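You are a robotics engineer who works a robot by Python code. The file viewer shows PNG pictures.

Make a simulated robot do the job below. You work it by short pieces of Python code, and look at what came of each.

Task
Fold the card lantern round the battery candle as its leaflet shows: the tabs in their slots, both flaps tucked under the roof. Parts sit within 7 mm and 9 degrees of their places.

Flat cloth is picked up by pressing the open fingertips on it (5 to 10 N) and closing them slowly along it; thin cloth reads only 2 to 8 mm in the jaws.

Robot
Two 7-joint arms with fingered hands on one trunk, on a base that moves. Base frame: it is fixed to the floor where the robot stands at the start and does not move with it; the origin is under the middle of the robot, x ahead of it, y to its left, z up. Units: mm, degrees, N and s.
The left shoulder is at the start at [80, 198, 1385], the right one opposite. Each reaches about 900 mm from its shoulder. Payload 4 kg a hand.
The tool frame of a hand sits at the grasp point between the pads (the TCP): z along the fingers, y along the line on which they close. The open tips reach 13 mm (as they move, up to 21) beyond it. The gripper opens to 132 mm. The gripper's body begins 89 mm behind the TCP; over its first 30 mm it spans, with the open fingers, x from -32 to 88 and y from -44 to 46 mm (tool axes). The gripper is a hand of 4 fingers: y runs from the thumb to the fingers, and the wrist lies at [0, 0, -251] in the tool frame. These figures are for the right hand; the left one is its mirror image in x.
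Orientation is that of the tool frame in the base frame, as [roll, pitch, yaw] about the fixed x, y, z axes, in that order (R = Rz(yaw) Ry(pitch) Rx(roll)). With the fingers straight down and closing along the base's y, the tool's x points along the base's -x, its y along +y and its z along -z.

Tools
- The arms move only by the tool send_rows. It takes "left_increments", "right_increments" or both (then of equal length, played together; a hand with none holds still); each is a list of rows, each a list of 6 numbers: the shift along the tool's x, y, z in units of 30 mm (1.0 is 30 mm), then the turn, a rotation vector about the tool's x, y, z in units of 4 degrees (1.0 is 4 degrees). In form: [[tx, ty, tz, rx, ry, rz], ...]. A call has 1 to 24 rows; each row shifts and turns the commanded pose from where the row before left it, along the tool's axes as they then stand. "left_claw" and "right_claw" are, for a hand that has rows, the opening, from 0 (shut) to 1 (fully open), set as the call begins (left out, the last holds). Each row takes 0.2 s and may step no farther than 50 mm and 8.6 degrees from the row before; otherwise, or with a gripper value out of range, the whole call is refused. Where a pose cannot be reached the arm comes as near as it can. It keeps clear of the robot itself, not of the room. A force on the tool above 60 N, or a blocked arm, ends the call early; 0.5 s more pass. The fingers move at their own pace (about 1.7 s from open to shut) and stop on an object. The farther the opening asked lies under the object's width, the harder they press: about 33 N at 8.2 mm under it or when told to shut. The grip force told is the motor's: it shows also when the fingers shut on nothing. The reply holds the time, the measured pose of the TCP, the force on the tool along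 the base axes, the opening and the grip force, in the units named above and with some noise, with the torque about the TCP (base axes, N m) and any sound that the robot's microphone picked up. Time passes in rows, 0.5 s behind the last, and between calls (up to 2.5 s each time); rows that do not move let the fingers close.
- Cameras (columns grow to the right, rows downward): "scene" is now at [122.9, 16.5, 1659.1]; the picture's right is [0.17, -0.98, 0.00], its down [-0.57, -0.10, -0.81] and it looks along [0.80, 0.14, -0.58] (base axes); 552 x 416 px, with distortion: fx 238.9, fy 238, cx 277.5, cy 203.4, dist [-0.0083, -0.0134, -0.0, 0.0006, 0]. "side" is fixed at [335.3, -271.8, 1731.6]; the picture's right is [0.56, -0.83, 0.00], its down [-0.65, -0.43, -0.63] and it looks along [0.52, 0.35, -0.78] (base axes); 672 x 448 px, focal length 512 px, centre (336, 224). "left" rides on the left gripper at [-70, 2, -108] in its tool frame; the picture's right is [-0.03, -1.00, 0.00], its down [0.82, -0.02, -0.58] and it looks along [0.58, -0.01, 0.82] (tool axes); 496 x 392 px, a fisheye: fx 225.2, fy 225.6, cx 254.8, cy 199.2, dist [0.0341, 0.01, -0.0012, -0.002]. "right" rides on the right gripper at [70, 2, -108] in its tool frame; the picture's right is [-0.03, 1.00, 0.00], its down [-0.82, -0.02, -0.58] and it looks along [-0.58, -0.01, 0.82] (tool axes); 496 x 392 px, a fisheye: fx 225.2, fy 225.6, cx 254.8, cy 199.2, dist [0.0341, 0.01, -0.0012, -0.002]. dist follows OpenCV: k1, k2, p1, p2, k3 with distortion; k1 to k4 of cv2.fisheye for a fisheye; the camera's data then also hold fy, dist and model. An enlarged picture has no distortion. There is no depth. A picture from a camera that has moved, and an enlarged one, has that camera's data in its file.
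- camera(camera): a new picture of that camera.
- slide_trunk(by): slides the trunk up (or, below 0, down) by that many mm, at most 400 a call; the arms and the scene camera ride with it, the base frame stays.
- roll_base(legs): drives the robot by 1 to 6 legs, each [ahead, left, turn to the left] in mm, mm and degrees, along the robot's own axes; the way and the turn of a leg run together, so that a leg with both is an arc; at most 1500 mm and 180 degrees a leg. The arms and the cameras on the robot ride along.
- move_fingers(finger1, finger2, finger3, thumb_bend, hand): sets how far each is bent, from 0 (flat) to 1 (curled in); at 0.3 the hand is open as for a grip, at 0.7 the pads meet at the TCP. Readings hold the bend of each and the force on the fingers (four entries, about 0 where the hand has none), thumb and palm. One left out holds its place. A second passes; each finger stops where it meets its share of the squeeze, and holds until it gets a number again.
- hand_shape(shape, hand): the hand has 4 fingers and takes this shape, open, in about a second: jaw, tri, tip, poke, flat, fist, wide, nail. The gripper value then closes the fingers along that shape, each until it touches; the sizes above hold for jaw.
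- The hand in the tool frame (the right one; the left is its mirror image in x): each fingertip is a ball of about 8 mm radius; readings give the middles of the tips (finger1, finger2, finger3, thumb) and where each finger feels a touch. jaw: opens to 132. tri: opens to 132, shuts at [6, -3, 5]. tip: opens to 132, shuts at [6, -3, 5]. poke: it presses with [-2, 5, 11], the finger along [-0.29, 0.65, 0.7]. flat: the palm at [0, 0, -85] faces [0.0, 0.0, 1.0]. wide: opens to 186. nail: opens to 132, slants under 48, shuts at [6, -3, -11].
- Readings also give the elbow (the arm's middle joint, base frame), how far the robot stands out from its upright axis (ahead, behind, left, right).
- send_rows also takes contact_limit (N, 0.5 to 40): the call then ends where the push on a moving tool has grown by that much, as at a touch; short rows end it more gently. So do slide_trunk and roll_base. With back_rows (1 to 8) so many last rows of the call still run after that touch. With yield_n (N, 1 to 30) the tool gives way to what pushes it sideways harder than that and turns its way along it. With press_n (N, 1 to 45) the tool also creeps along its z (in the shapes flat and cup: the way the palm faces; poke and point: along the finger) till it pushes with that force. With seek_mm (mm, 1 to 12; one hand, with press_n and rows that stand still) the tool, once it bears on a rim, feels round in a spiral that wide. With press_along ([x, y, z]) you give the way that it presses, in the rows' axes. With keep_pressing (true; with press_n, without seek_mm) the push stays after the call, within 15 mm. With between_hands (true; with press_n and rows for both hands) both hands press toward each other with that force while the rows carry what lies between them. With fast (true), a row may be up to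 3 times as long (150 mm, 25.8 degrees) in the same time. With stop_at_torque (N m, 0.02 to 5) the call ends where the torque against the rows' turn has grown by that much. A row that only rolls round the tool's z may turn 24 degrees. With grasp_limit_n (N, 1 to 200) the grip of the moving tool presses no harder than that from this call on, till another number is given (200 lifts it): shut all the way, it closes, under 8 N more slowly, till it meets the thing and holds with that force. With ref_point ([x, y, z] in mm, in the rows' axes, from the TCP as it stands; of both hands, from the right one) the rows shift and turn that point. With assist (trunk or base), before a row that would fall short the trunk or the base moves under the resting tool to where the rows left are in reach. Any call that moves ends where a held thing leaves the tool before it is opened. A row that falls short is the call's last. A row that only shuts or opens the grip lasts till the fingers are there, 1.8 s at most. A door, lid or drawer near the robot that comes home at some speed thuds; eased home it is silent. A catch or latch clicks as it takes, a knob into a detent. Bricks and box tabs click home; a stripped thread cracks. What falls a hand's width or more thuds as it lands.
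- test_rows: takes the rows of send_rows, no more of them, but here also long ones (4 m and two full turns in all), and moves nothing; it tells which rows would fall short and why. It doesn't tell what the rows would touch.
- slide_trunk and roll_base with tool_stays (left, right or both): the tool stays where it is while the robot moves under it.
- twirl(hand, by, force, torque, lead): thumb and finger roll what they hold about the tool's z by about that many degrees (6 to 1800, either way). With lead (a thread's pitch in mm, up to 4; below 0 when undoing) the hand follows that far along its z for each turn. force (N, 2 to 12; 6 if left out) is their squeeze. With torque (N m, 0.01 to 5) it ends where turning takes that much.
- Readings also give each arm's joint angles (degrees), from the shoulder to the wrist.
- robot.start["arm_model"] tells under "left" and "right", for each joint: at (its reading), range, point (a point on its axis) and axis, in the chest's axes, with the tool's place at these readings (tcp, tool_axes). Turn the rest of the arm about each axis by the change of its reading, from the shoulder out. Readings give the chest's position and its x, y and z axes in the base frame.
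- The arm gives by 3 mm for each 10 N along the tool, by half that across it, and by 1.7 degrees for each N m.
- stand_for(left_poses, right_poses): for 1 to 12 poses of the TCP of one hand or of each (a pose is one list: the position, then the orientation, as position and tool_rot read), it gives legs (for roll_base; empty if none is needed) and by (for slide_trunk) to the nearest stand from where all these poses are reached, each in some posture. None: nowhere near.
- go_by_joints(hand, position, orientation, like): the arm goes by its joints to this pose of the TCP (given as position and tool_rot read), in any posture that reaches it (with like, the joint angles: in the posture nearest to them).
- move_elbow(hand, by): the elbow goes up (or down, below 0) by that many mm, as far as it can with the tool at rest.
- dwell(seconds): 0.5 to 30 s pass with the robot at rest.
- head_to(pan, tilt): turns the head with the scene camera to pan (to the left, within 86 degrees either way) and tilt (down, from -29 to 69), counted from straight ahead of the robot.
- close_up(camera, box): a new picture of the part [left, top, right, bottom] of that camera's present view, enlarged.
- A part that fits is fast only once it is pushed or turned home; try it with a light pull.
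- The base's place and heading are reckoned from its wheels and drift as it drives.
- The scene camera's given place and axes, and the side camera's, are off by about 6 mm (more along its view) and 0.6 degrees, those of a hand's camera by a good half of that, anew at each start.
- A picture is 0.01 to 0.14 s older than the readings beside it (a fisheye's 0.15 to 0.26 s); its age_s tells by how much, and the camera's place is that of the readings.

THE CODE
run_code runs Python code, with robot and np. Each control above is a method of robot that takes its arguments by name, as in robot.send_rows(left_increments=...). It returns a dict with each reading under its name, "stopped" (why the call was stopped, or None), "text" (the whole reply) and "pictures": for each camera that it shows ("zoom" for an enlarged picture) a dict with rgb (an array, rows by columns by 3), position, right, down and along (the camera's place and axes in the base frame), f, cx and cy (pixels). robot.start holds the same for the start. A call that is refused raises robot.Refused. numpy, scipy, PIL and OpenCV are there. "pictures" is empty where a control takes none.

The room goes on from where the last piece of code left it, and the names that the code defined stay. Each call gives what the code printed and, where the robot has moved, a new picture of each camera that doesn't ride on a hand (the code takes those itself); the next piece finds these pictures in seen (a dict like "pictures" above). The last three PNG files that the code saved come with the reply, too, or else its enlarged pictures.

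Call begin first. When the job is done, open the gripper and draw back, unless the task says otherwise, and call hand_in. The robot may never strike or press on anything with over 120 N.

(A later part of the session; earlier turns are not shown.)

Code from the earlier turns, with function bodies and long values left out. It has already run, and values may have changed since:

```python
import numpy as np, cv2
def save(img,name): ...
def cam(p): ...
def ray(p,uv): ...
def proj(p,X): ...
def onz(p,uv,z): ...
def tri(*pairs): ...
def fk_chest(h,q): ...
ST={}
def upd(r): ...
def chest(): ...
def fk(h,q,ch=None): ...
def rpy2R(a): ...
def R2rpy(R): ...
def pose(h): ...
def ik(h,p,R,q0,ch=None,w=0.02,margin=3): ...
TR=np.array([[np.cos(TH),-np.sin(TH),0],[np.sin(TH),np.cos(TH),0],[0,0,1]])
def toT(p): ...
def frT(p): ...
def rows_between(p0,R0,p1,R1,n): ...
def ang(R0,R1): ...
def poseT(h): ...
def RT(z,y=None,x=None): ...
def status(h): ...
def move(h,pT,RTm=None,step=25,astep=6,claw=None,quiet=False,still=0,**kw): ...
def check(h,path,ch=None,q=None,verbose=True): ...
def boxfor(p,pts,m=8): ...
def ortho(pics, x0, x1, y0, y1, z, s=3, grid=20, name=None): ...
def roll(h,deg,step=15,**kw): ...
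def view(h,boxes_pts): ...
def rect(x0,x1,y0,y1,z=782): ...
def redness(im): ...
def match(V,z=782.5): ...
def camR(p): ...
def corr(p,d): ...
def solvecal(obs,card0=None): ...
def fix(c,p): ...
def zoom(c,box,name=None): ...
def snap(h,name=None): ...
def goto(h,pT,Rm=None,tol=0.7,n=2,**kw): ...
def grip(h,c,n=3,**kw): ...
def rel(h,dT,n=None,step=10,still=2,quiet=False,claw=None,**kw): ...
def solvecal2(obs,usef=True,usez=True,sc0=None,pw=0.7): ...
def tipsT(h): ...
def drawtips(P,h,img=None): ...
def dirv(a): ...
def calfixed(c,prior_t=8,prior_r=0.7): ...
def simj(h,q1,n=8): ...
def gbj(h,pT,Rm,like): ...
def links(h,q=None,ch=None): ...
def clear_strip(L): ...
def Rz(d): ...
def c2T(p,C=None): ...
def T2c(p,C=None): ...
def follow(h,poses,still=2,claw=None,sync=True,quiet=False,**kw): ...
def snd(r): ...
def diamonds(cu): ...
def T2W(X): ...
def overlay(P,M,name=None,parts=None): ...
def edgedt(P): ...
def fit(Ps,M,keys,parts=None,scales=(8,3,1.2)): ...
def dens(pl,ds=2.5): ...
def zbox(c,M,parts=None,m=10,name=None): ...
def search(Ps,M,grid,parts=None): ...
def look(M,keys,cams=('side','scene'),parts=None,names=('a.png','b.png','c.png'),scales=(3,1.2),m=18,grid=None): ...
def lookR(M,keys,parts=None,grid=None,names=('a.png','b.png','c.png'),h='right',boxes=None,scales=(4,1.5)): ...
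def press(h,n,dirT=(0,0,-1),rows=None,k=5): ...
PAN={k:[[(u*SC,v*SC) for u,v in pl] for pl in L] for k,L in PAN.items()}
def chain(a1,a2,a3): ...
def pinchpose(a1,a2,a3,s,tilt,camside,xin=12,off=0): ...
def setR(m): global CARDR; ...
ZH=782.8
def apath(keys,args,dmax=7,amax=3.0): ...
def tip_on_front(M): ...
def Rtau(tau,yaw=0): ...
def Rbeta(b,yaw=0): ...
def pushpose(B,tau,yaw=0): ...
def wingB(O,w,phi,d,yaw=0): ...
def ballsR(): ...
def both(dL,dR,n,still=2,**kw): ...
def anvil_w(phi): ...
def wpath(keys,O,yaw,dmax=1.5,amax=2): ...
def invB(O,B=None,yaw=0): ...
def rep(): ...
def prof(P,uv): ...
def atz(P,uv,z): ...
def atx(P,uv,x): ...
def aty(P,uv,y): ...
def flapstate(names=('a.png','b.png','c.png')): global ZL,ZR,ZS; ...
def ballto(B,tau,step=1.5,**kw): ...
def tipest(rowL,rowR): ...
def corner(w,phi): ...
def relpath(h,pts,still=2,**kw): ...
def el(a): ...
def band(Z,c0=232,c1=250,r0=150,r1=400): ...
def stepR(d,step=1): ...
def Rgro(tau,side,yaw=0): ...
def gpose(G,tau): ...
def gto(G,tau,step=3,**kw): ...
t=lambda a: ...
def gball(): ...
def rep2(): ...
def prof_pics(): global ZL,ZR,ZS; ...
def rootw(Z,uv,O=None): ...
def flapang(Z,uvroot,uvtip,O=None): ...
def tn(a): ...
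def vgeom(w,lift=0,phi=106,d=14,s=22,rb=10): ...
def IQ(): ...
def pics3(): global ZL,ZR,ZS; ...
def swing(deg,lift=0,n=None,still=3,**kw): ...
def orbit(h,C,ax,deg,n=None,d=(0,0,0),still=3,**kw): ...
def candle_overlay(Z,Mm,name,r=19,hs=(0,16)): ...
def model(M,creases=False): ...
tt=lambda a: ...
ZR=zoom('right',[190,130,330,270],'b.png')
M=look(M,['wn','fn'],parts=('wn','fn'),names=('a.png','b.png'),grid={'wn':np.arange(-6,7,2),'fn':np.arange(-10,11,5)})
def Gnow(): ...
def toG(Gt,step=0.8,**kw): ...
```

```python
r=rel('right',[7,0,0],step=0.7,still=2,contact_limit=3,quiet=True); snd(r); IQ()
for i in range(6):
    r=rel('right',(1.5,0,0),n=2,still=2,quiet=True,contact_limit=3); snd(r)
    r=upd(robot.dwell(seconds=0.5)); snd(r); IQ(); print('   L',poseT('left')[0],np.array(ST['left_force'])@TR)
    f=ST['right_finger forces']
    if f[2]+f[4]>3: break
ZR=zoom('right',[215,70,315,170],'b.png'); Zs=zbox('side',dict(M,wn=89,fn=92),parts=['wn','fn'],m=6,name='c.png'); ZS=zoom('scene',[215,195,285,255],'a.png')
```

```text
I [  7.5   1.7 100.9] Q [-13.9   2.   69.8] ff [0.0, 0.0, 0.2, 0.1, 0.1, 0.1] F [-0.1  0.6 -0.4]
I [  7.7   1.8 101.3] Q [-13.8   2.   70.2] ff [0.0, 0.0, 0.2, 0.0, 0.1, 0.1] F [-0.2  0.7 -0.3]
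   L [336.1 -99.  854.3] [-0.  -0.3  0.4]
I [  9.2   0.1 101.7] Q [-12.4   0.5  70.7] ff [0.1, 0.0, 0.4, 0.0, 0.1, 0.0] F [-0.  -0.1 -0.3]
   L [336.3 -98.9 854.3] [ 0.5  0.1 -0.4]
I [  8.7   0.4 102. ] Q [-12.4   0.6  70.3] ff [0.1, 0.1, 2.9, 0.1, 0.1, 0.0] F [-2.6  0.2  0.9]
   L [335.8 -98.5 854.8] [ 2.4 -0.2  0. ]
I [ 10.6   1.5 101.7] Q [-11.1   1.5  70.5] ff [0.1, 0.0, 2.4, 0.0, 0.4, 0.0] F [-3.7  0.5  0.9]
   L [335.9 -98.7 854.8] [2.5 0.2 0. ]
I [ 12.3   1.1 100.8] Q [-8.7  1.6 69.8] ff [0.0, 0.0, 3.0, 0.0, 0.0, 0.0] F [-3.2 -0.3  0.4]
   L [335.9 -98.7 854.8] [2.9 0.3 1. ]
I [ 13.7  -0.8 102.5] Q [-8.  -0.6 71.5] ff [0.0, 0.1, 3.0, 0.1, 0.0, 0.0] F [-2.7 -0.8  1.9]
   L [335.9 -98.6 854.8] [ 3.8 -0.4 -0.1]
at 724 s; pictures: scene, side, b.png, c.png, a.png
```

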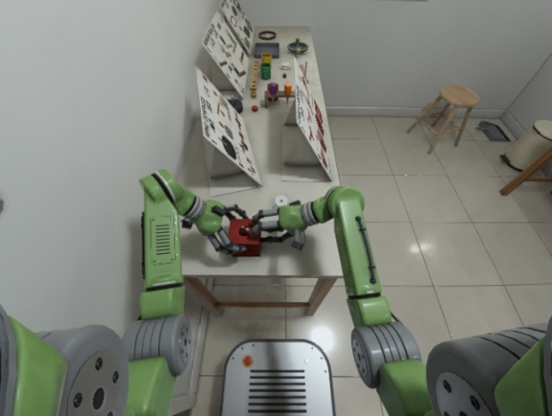

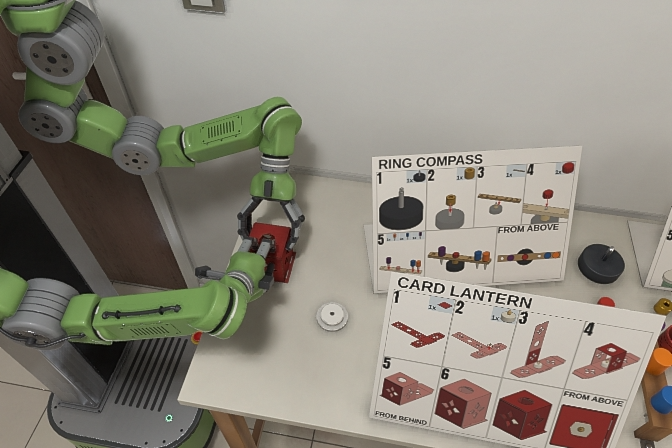

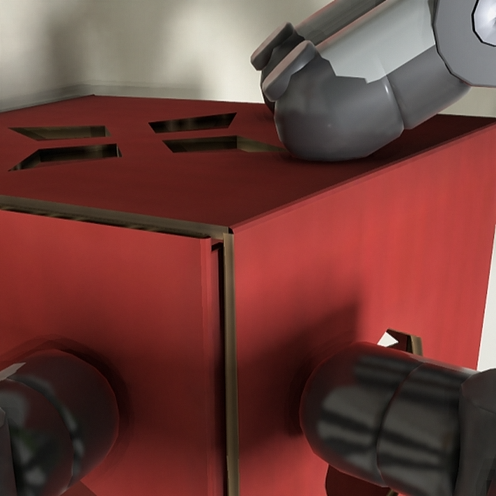

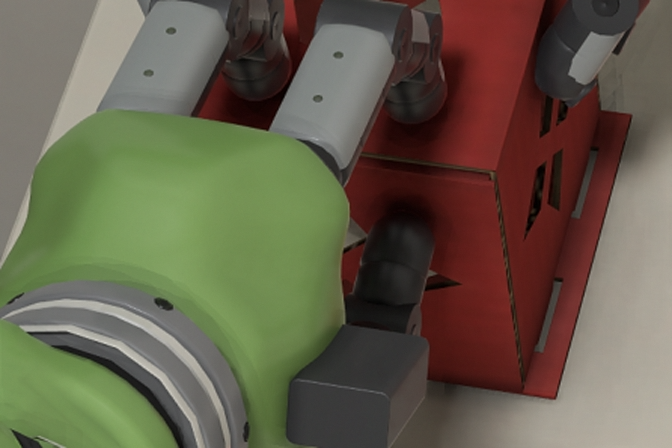

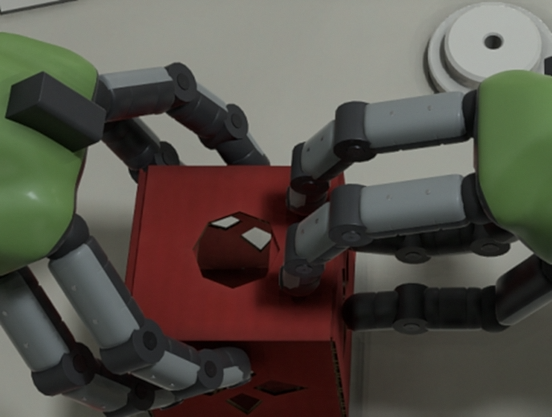

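```python
r=rel('right',(-12,0,2),n=8,still=1,quiet=True); snd(r)
r=rel('right',(-45,0,15),step=8,still=2,quiet=True); snd(r)
r=upd(robot.dwell(seconds=1.5)); snd(r); status('left')
r=grip('left',0.68,n=4); snd(r)
r=grip('left',0.85,n=3); snd(r)
p,R=poseT('left')
r=move('left',p-75*R[:,2]+np.array([0,0,5]),step=10,still=3); snd(r)
r=upd(robot.dwell(seconds=3)); snd(r)
M.update(wn=89,fn=91,wf=89,ff=91,a1=90,a2=90,a3=90,pt=0,dz=0)
Zs=zbox('side',M,m=10,name='a.png'); ZS=zbox('scene',M,m=6,name='b.png'); ZR=zbox('right',M,m=8,name='c.png')
```

```text
left T [335.7 -99.1 855.4] x [-0.82, 0.01, 0.58] y [0.01, 1.0, -0.0] z [-0.58, 0.01, -0.82] F [0.3 0.5 0.9] w 78.0 ff 7.0 stop None
left T [335.8 -99.  855.1] x [-0.82, 0.01, 0.58] y [0.01, 1.0, -0.0] z [-0.58, 0.01, -0.82] F [-0.2  0.1 -0.9] w 89.7 ff 0.0 stop None
[0.0, 0.0, 0.0, 0.0, 0.0, 0.0] [[-17.6, 52.0, 6.3], [18.0, 51.5, 6.1], [17.1, -52.1, 6.1], [-19.5, -53.8, 5.0]]
left T [335.8 -99.  855.1] x [-0.82, 0.01, 0.58] y [0.01, 1.0, -0.0] z [-0.58, 0.01, -0.82] F [ 0.4  0.6 -0.1] w 111.1 ff 0.0 stop None
[0.1, 0.0, 0.0, 0.1, 0.1, 0.0] [[-18.0, 64.0, 6.6], [18.2, 63.7, 5.6], [17.8, -63.4, 6.1], [-19.5, -63.1, 5.5]]
left T [378.6 -97.8 921.3] x [-0.82, 0.01, 0.58] y [0.01, 1.0, 0.0] z [-0.57, 0.01, -0.82] F [-0.2 -0.2 -0.7] w 111.1 ff 0.0 stop None
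at 737 s; pictures: scene, side, a.png, b.png, c.png
```

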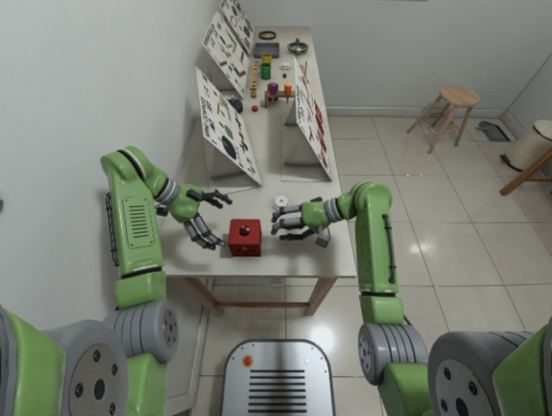

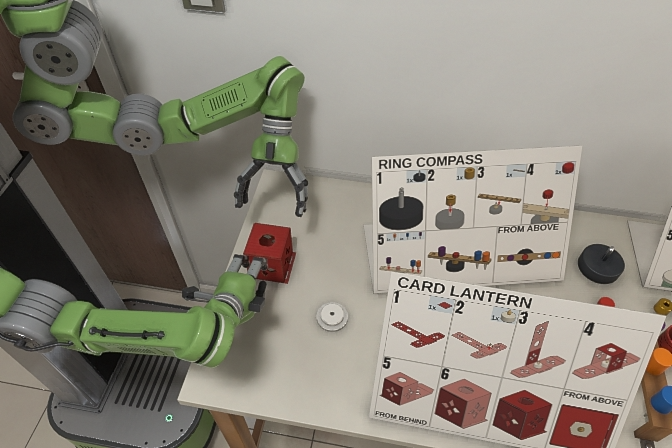

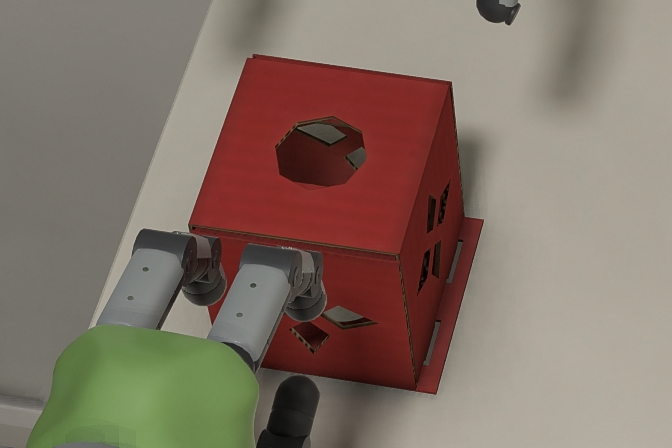

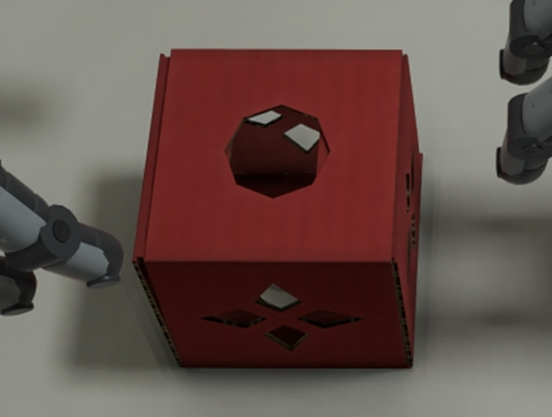

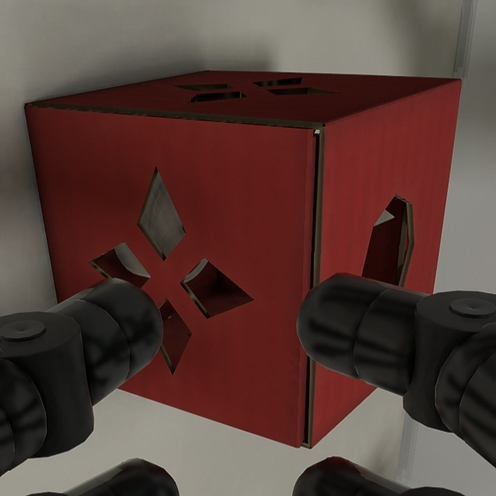

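```python
Rv2=Rtau(35,12)
check('right',[(np.array([215,-100,925.]),Rtau(35)),(np.array([235,-185,860.]),Rv2)])
r=move('right',(205,-100,915),Rtau(35),step=10,astep=7,claw=0.7,still=0); snd(r)
r=move('right',(215,-185,880),Rv2,step=10,astep=5,still=4,contact_limit=3); snd(r)
M=look(M,['x','y','th'],parts=('base','back','roof','front'),names=())
snap('right','a.png')
P=snap('right'); c=np.array([M['x'],M['y'],ZH]); X=np.array([c+[sx*45,-40+sy*12,z] for sx in(-1,1) for sy in(-1,1) for z in(0,14)])
ZR=zoom('right',boxfor(P,X,4),'b.png')
P=snap('side'); Zs=zoom('side',boxfor(P,X,4),'c.png')
print(PAN['front'][0])
```

```text
[ 215. -100.  925.] err 0.0 [   3.  -37.   92.   49.   99. -124.   53.] elbow [  25.  205. 1035.] wrist [   9. -100. 1069.]
[ 235. -185.  860.] err 0.0 [  -1.    5.   59.   27.   99. -125.   39.] elbow [  30.   78. 1030.] wrist [  34. -228. 1004.]
right T [ 206.  -100.6  915.9] x [0.58, -0.0, 0.82] y [-0.0, -1.0, -0.0] z [0.82, -0.0, -0.58] F [-0.7 -0.1  0.4] w 91.4 ff 0.0 stop None
right T [ 215.6 -185.8  880.5] x [0.56, 0.12, 0.82] y [0.21, -0.98, 0.0] z [0.8, 0.17, -0.57] F [-1.2 -0.3  0.4] w 91.4 ff 0.0 stop None
{'x': 320.5, 'y': -101.6, 'th': -2.9} inl 0.18
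[(0.0, 39.576), (86.7, 39.576), (86.7, 29.274), (89.25, 27.54), (89.25, 11.934), (86.7, 10.2), (86.7, -10.2), (89.25, -11.934), (89.25, -27.54), (86.7, -29.274), (86.7, -39.576), (0.0, -39.576)]
at 745 s; pictures: scene, side, a.png, b.png, c.png
```

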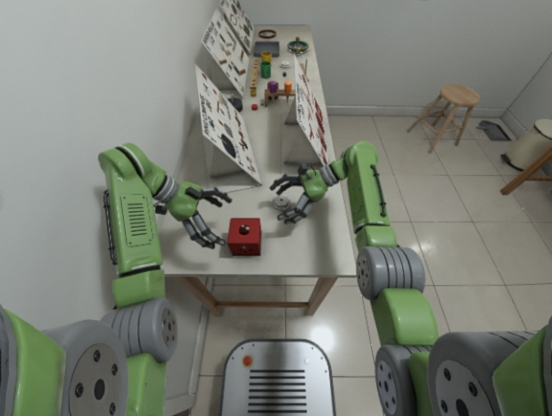

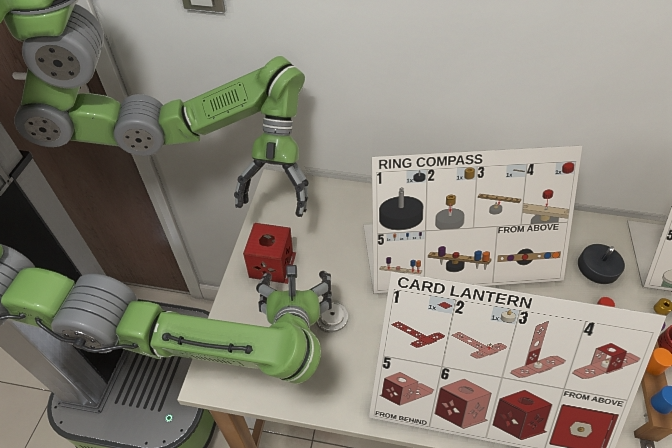

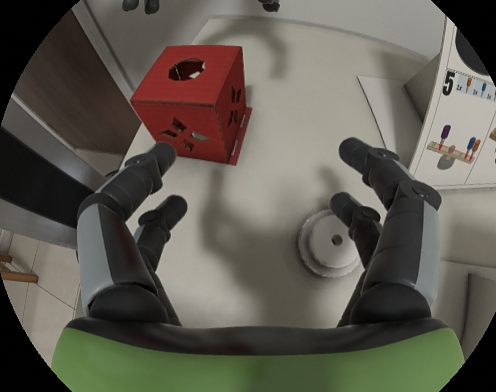

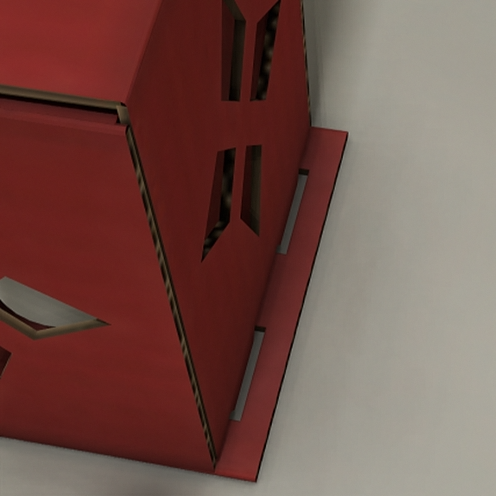

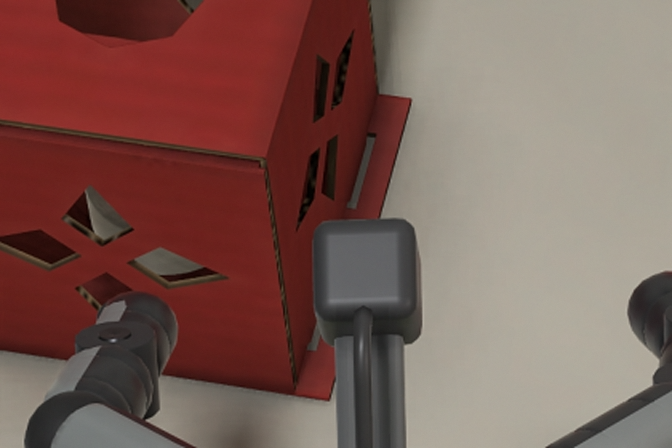

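```python
M.update(th=-0.7); M=look(M,['x','y'],parts=('base','back','roof','front'),names=())
r=rel('right',(0,20,45),step=12,still=0,quiet=True,claw=0.06)
p,R=pushpose([320,-132,900],58,0)
check('right',[(p,R),pushpose([320,-132,878],58,0)])
r=move('right',p,R,step=10,astep=4,still=3,contact_limit=3); snd(r); print(ballsR(),ST['right_joint angles'])
snap('right','a.png'); zbox('scene',M,m=15,name='b.png');
```

```text
{'x': 320.2, 'y': -101.4} inl 0.16
[ 333. -132.  914.] err 0.0 [ -24.  -13.   82.   43.   70. -120.   72.] elbow [  80.  139. 1044.] wrist [ 200. -132. 1127.]
[ 333. -132.  892.] err 0.0 [ -24.  -13.   79.   44.   68. -117.   69.] elbow [  79.  142. 1035.] wrist [ 200. -132. 1105.]
right T [ 331.3 -131.9  912.2] x [0.85, -0.0, 0.53] y [0.0, -1.0, -0.01] z [0.53, 0.01, -0.85] F [ 0.7  1.  -0.6] w 8.2 ff 0.0 stop None
[ 318.6 -132.4  898.5] [-23.4, -14.0, 84.7, 40.6, 70.0, -119.1, 71.0]
at 753 s; pictures: scene, side, a.png, b.png
```

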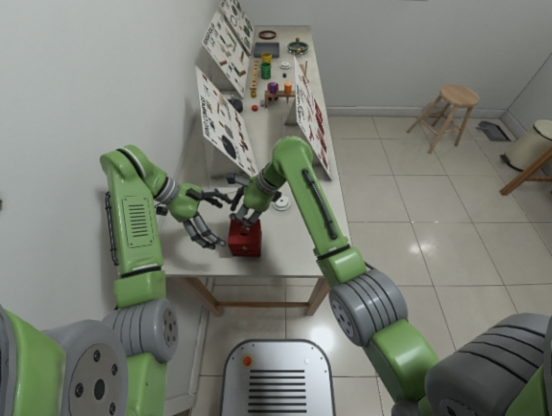

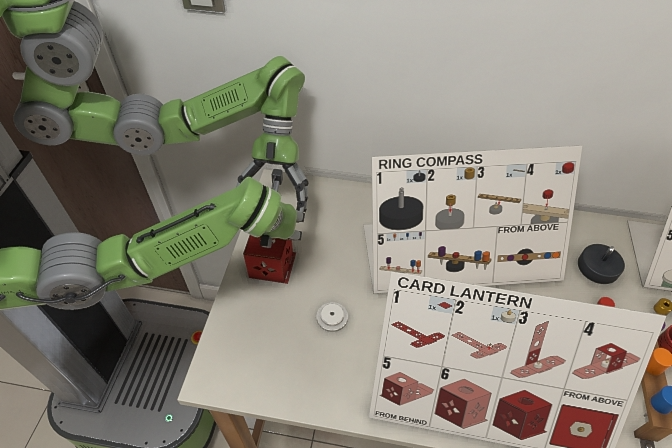

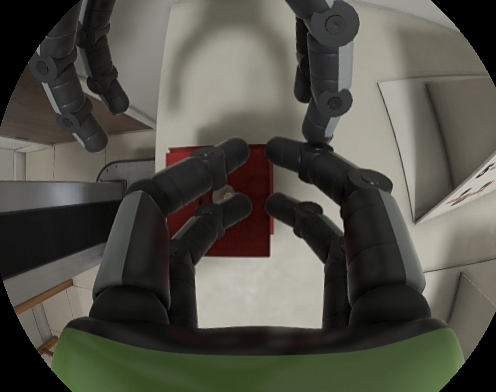

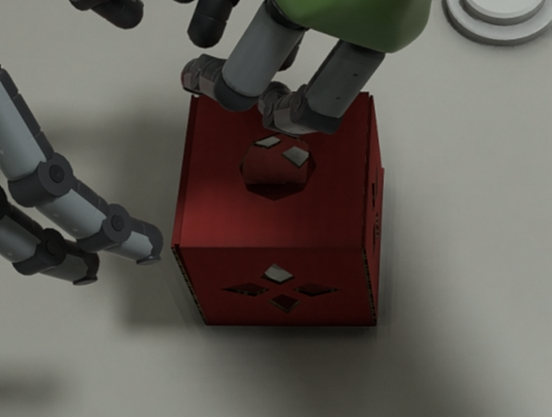

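```python
r=rel('left',(15,0,25),step=10,still=1); snd(r)
r=grip('right',0.0,n=4,grasp_limit_n=8); snd(r)
r=rel('right',np.array([319,-129,885])-ballsR(),step=3,still=2,contact_limit=2); snd(r); print(ballsR())
r=rel('right',(0,0,-10),step=0.7,still=2,contact_limit=3); snd(r)
r=upd(robot.dwell(seconds=0.8)); snd(r); status('right'); print(ballsR(),ST['right_finger forces'])
zbox('side',M,m=10,name='a.png'); zbox('scene',M,m=10,name='b.png');
```

```text
left T [381.6 -98.8 930.9] x [-0.82, 0.01, 0.58] y [0.01, 1.0, 0.0] z [-0.58, 0.01, -0.82] F [-1.   0.2  0.4] w 111.1 ff 0.1 stop None
  >> left hand out of reach, approached as far as the arm can: row 2 (row 2: joint 3, 6 at its end (1 is at the shoulder); short by 9.0 mm and 0.0 degrees)
right T [ 331.5 -131.8  912.3] x [0.85, -0.0, 0.53] y [0.0, -1.0, -0.01] z [0.53, 0.01, -0.85] F [-0.2 -0.6 -0.1] w 0.2 ff 7.9 stop None
[0.0, 0.0, 0.0, 0.1, 0.1, 0.1] [[17.7, 5.5, 5.4], [-17.9, 5.5, 4.8], [-17.3, -5.7, 5.0], [18.6, -5.3, 4.2]]
right T [ 330.8 -129.4  900. ] x [0.85, -0.0, 0.53] y [0.0, -1.0, -0.01] z [0.53, 0.01, -0.85] F [-0.9  0.7 -0.1] w 0.2 ff 7.6 stop None
[ 318.5 -129.2  886.5]
right T [ 332.3 -129.7  896.8] x [0.85, -0.0, 0.53] y [0.0, -1.0, -0.01] z [0.53, 0.01, -0.85] F [-0.1  0.2  0.3] w 0.2 ff 7.6 stop stopped in row 9 (right hand): the force on the tool changed by as much as was asked; the commanded pose now lies on the row's line, as far along as the tool got
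right T [ 332.3 -129.7  896.9] x [0.85, -0.0, 0.53] y [0.0, -1.0, -0.01] z [0.53, 0.01, -0.85] F [-0.1  0.  -0.2] w 0.2 ff 8.1 stop None
[ 319.5 -129.9  883.5] [0.0, 0.0, 0.0, 0.0, 0.1, 0.0]
at 760 s; pictures: scene, side, a.png, b.png
```

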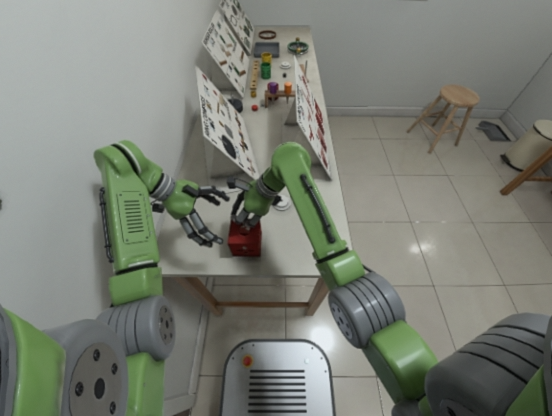

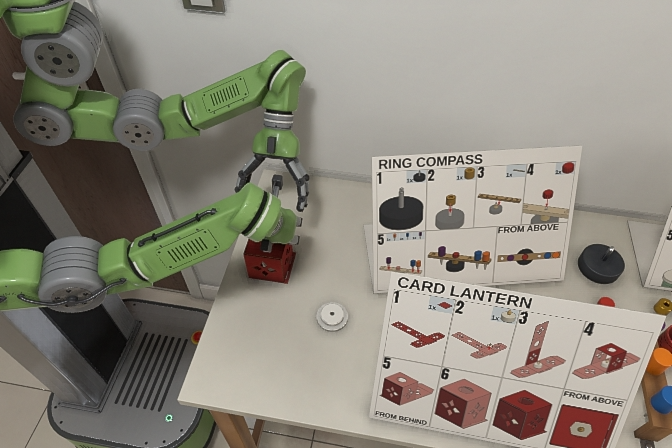

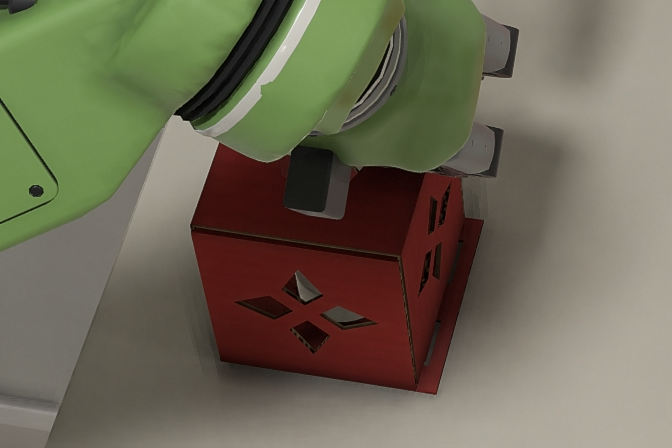

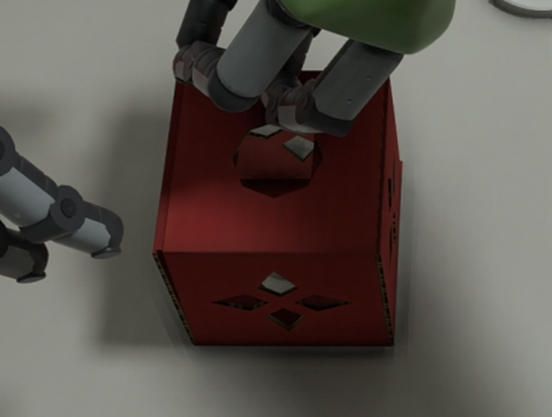

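```python
for i in range(6):
    r=rel('right',(0,0,-0.7),n=1,still=3,quiet=True); snd(r)
    F=np.array(ST['right_force'])@TR; print(ballsR(),F,ST['right_finger forces'])
    if F[2]>3: break
r=upd(robot.dwell(seconds=0.8)); snd(r)
Z1=zbox('side',M,m=10,name='a.png')
r=rel('right',(0,0,8),step=2,still=1,quiet=True); snd(r)
r=upd(robot.dwell(seconds=1)); snd(r)
Z2=zbox('side',M,m=10,name='b.png')
```

```text
[ 319.3 -129.9  883.1] [0.9 0.7 0.8] [0.0, 0.1, 0.0, 0.0, 0.0, 0.0]
[ 317.6 -130.   882.5] [ 0.4 -0.6  3.6] [0.0, 0.0, 0.1, 0.0, 0.1, 0.0]
at 765 s; pictures: scene, side, a.png, b.png
```

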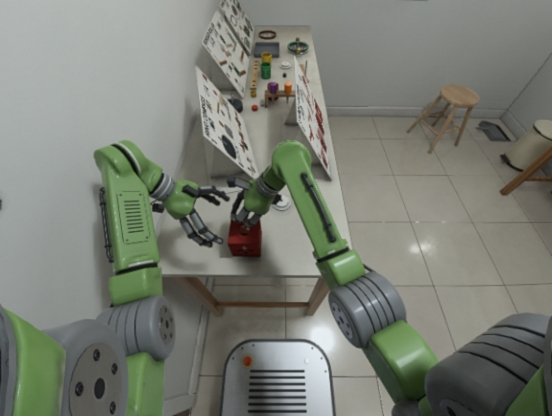

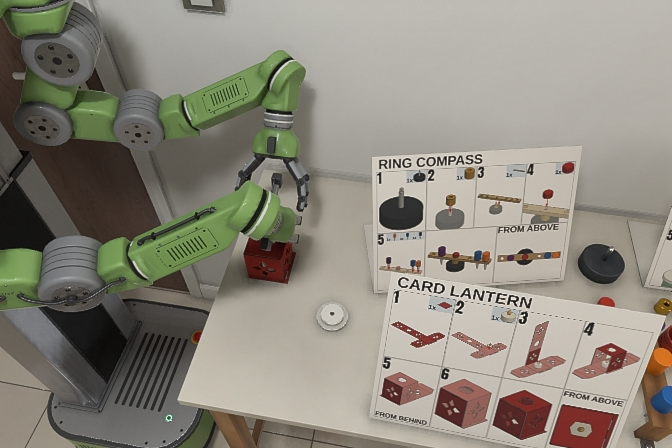

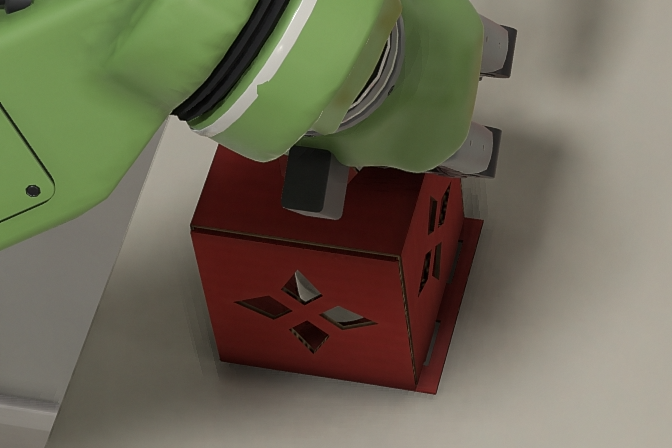

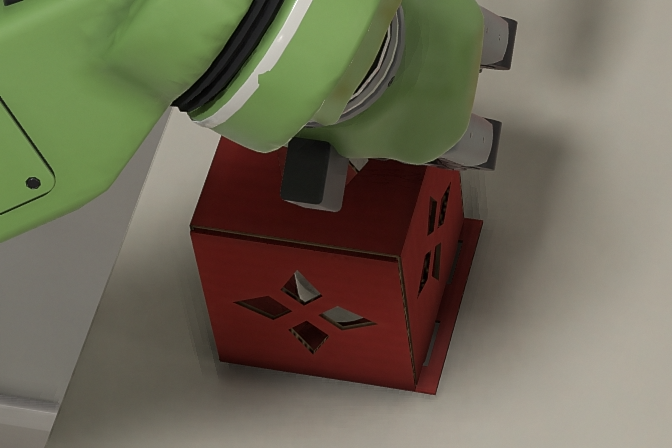

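```python
r=rel('right',(-25,10,15),step=8,still=0,quiet=True); snd(r)
r=upd(robot.slide_trunk(by=45)); snd(r); status('left')
r=grip('right',0.7,n=3)
r=goto('right',(322,-101,935),Rtau(55),step=8); snd(r)
r=upd(robot.dwell(seconds=0.6))
P=snap('right'); print(toT(P['position']))
ZR=zbox('right',M,m=6)
MR=dict(M); MR['x']-=2
MR=search([ZR],MR,{'x':MR['x']+np.arange(-5,6,1.),'y':MR['y']+np.arange(-4,5,1.),'dz':np.arange(-3,4,1.5)},['roof'])
MR=fit([ZR],MR,['x','y','th','dz'],['roof'],(2,1.2))
save(ZR['rgb'],'a.png'); candle_overlay(ZR,MR,'b.png',hs=(16,))
```

```text
left T [ 384.5 -100.   975.3] x [-0.82, 0.01, 0.58] y [0.01, 1.0, 0.0] z [-0.58, 0.01, -0.82] F [-0.1 -1.4 -0.1] w 111.1 ff 0.0 stop None
right T [ 305.7 -121.4  961.5] x [0.85, -0.0, 0.53] y [0.0, -1.0, -0.01] z [0.53, 0.01, -0.85] F [-0.6  0.7 -1. ] w 90.5 ff 0.1 stop None
[0.0, 0.1, 0.1, 0.0, 0.0, 0.0] [[18.3, 53.8, 5.5], [-18.6, 53.5, 4.4], [-17.9, -53.6, 5.2], [17.7, -54.0, 6.0]]
right T [ 320.7 -101.1  934.7] x [0.82, 0.0, 0.57] y [0.01, -1.0, -0.0] z [0.57, 0.0, -0.82] F [-0.  -1.   0.6] w 90.5 ff 0.1 stop None
[ 313.  -103.9 1055.9]
{'x': 318.0, 'y': -97.9, 'th': -0.3, 'dz': 11.1} inl 0.57
at 773 s; pictures: scene, side, a.png, b.png
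```

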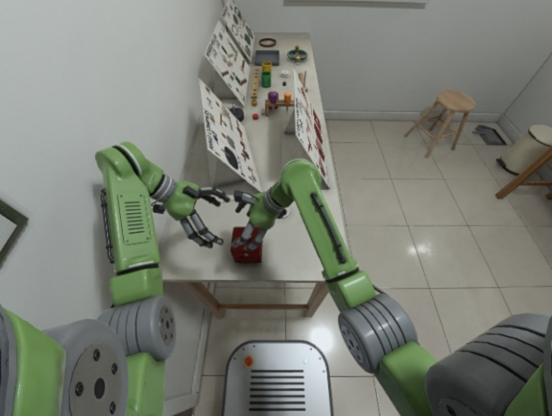

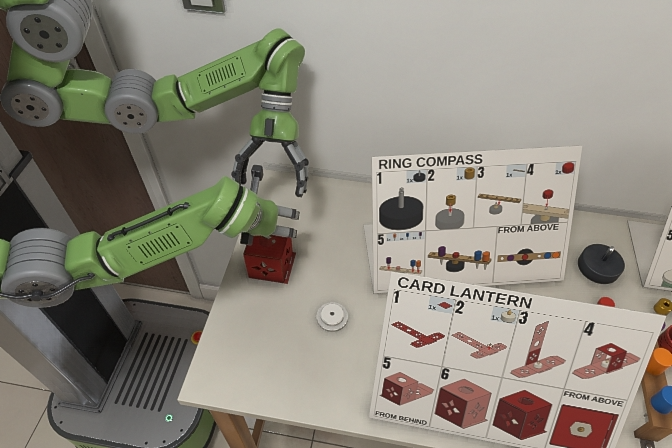

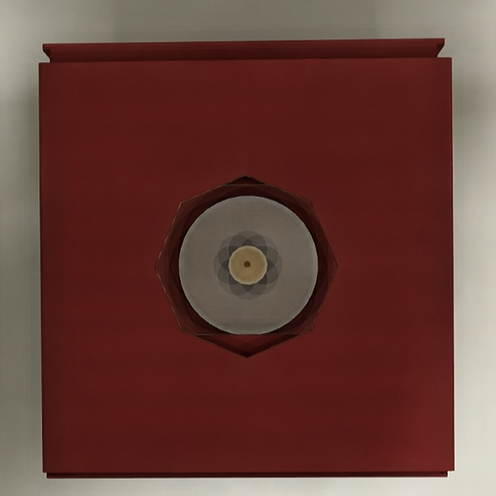

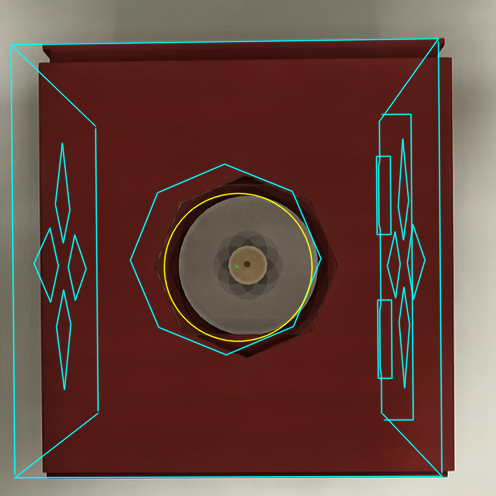

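```python
r=move('right',(160,-90,965),Rtau(40),step=15,claw=1.0,still=1); snd(r)
r=upd(robot.slide_trunk(by=50)); snd(r)
r=grip('left',1.0,n=3); snd(r)
r=upd(robot.dwell(seconds=10)); snd(r); status('right')
M.update(x=320.3,y=-101.5,th=-0.7,wn=90,fn=90,wf=89.3,ff=90,a1=90,a2=90,a3=90,dz=0,pt=0)
Zs=zbox('side',M,m=8,name='a.png'); ZS=zbox('scene',M,m=5,name='b.png')
P=snap('left'); print(toT(P['position']))
ZL=zbox('left',M,m=8,name='c.png')
```

```text
right T [161.3 -87.  964.9] x [0.64, -0.0, 0.77] y [-0.01, -1.0, 0.0] z [0.77, -0.01, -0.64] F [ 0.3 -0.1  0.2] w 132.0 ff 0.0 stop None
left T [ 384.3 -101.1 1024.6] x [-0.82, 0.01, 0.58] y [0.01, 1.0, 0.0] z [-0.58, 0.01, -0.82] F [ 0.2 -1.   0. ] w 131.9 ff 0.1 stop None
[0.1, 0.0, 0.0, 0.0, 0.1, 0.1] [[-18.1, 73.9, 5.4], [18.2, 74.2, 6.1], [17.8, -73.8, 5.1], [-18.9, -74.0, 5.1]]
right T [ 161.   -87.3 1014. ] x [0.64, -0.0, 0.77] y [-0.01, -1.0, 0.0] z [0.77, -0.01, -0.64] F [-0.1  0.3 -0.2] w 132.0 ff 0.0 stop None
[ 507.4 -104.  1073.6]
at 788 s; pictures: scene, side, a.png, b.png, c.png
```

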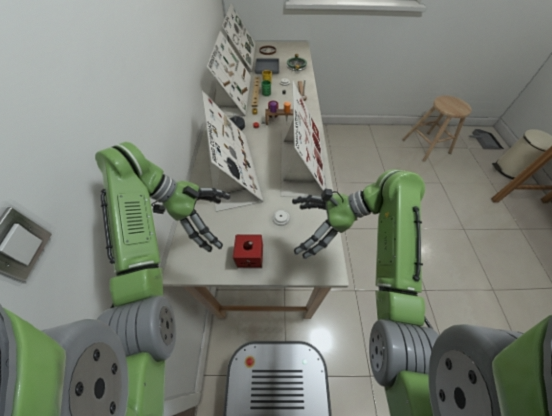

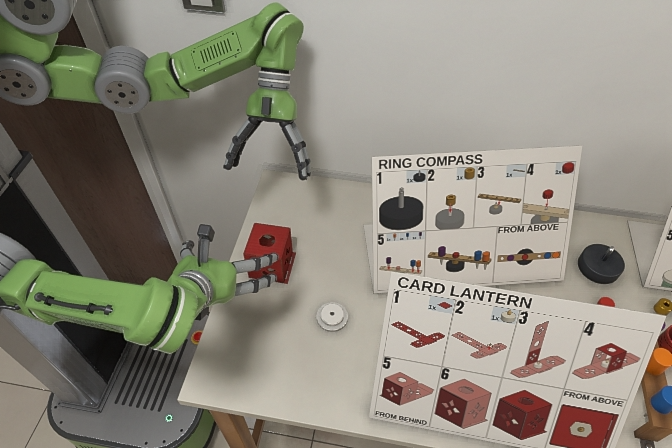

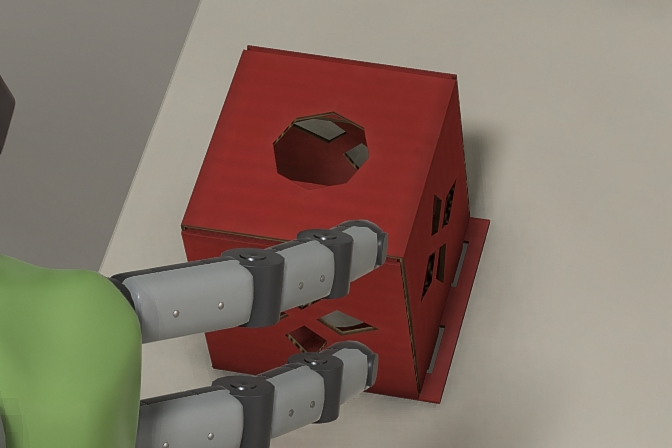

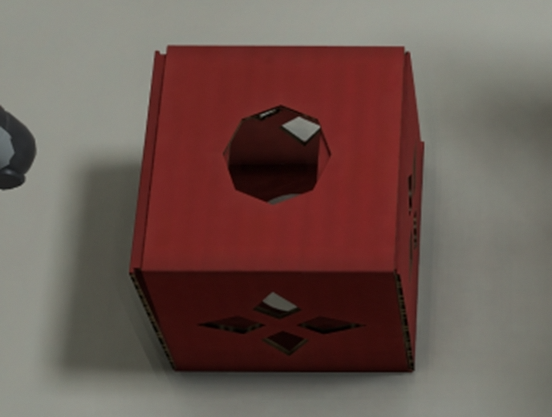

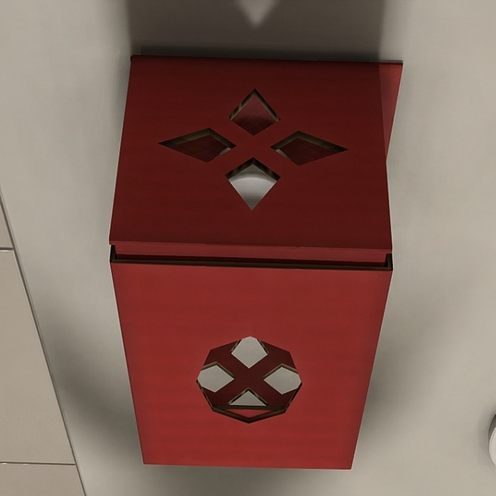

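```python
A=zbox('left',M,m=8)
r=upd(robot.dwell(seconds=30)); snd(r)
B=zbox('left',M,m=8)
def crop(Z): return cv2.resize(Z['rgb'][225:285,95:175],None,fx=6,fy=6,interpolation=cv2.INTER_CUBIC)
def crop2(Z): return cv2.resize(Z['rgb'][230:290,330:410],None,fx=6,fy=6,interpolation=cv2.INTER_CUBIC)
save(np.vstack([np.hstack([crop(A),crop2(A)]),np.hstack([crop(B),crop2(B)])]),'a.png')
zoom('side',[375,365,660,448],'b.png');
```

```text
at 818 s; pictures: scene, side, a.png, b.png
```

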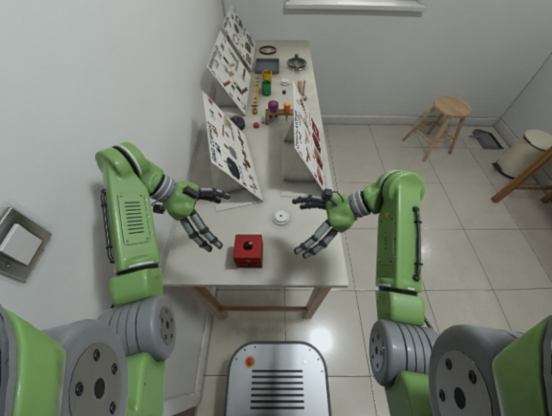

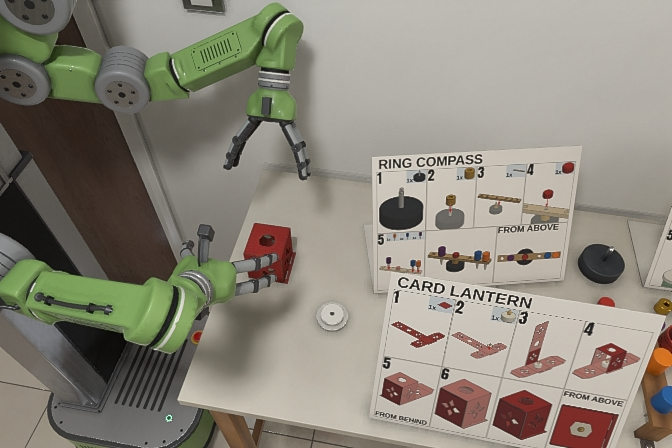

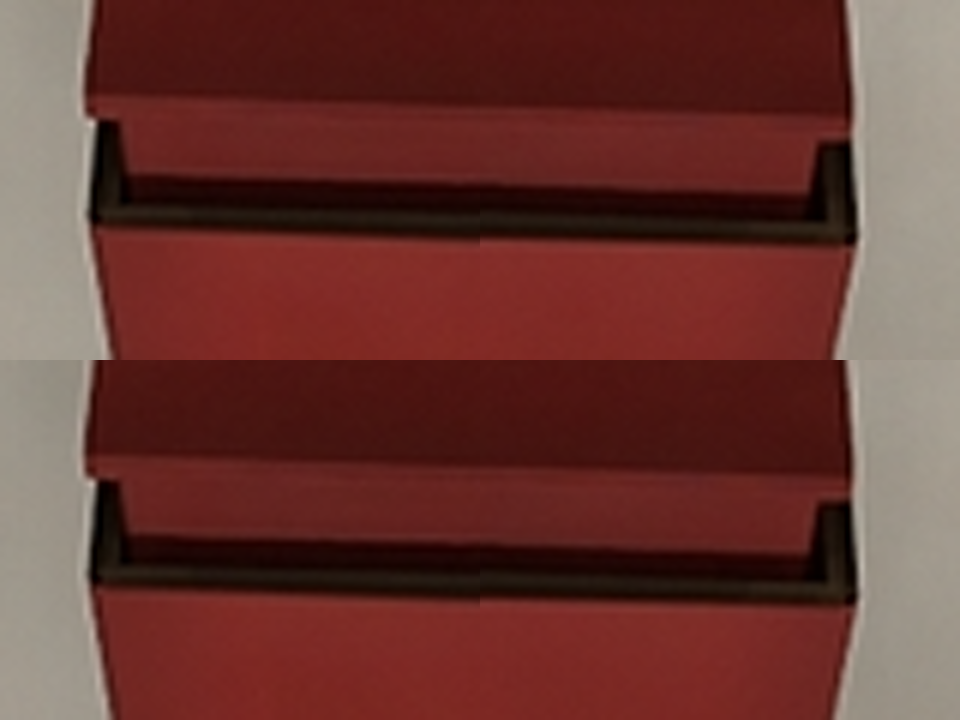

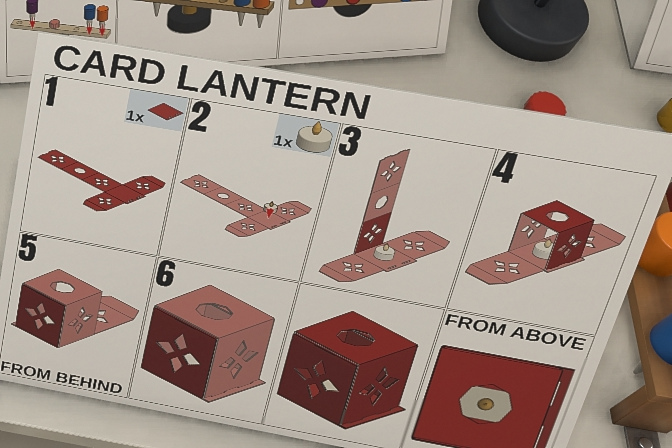

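Request:
hand_in()

```text
Handed in.
```

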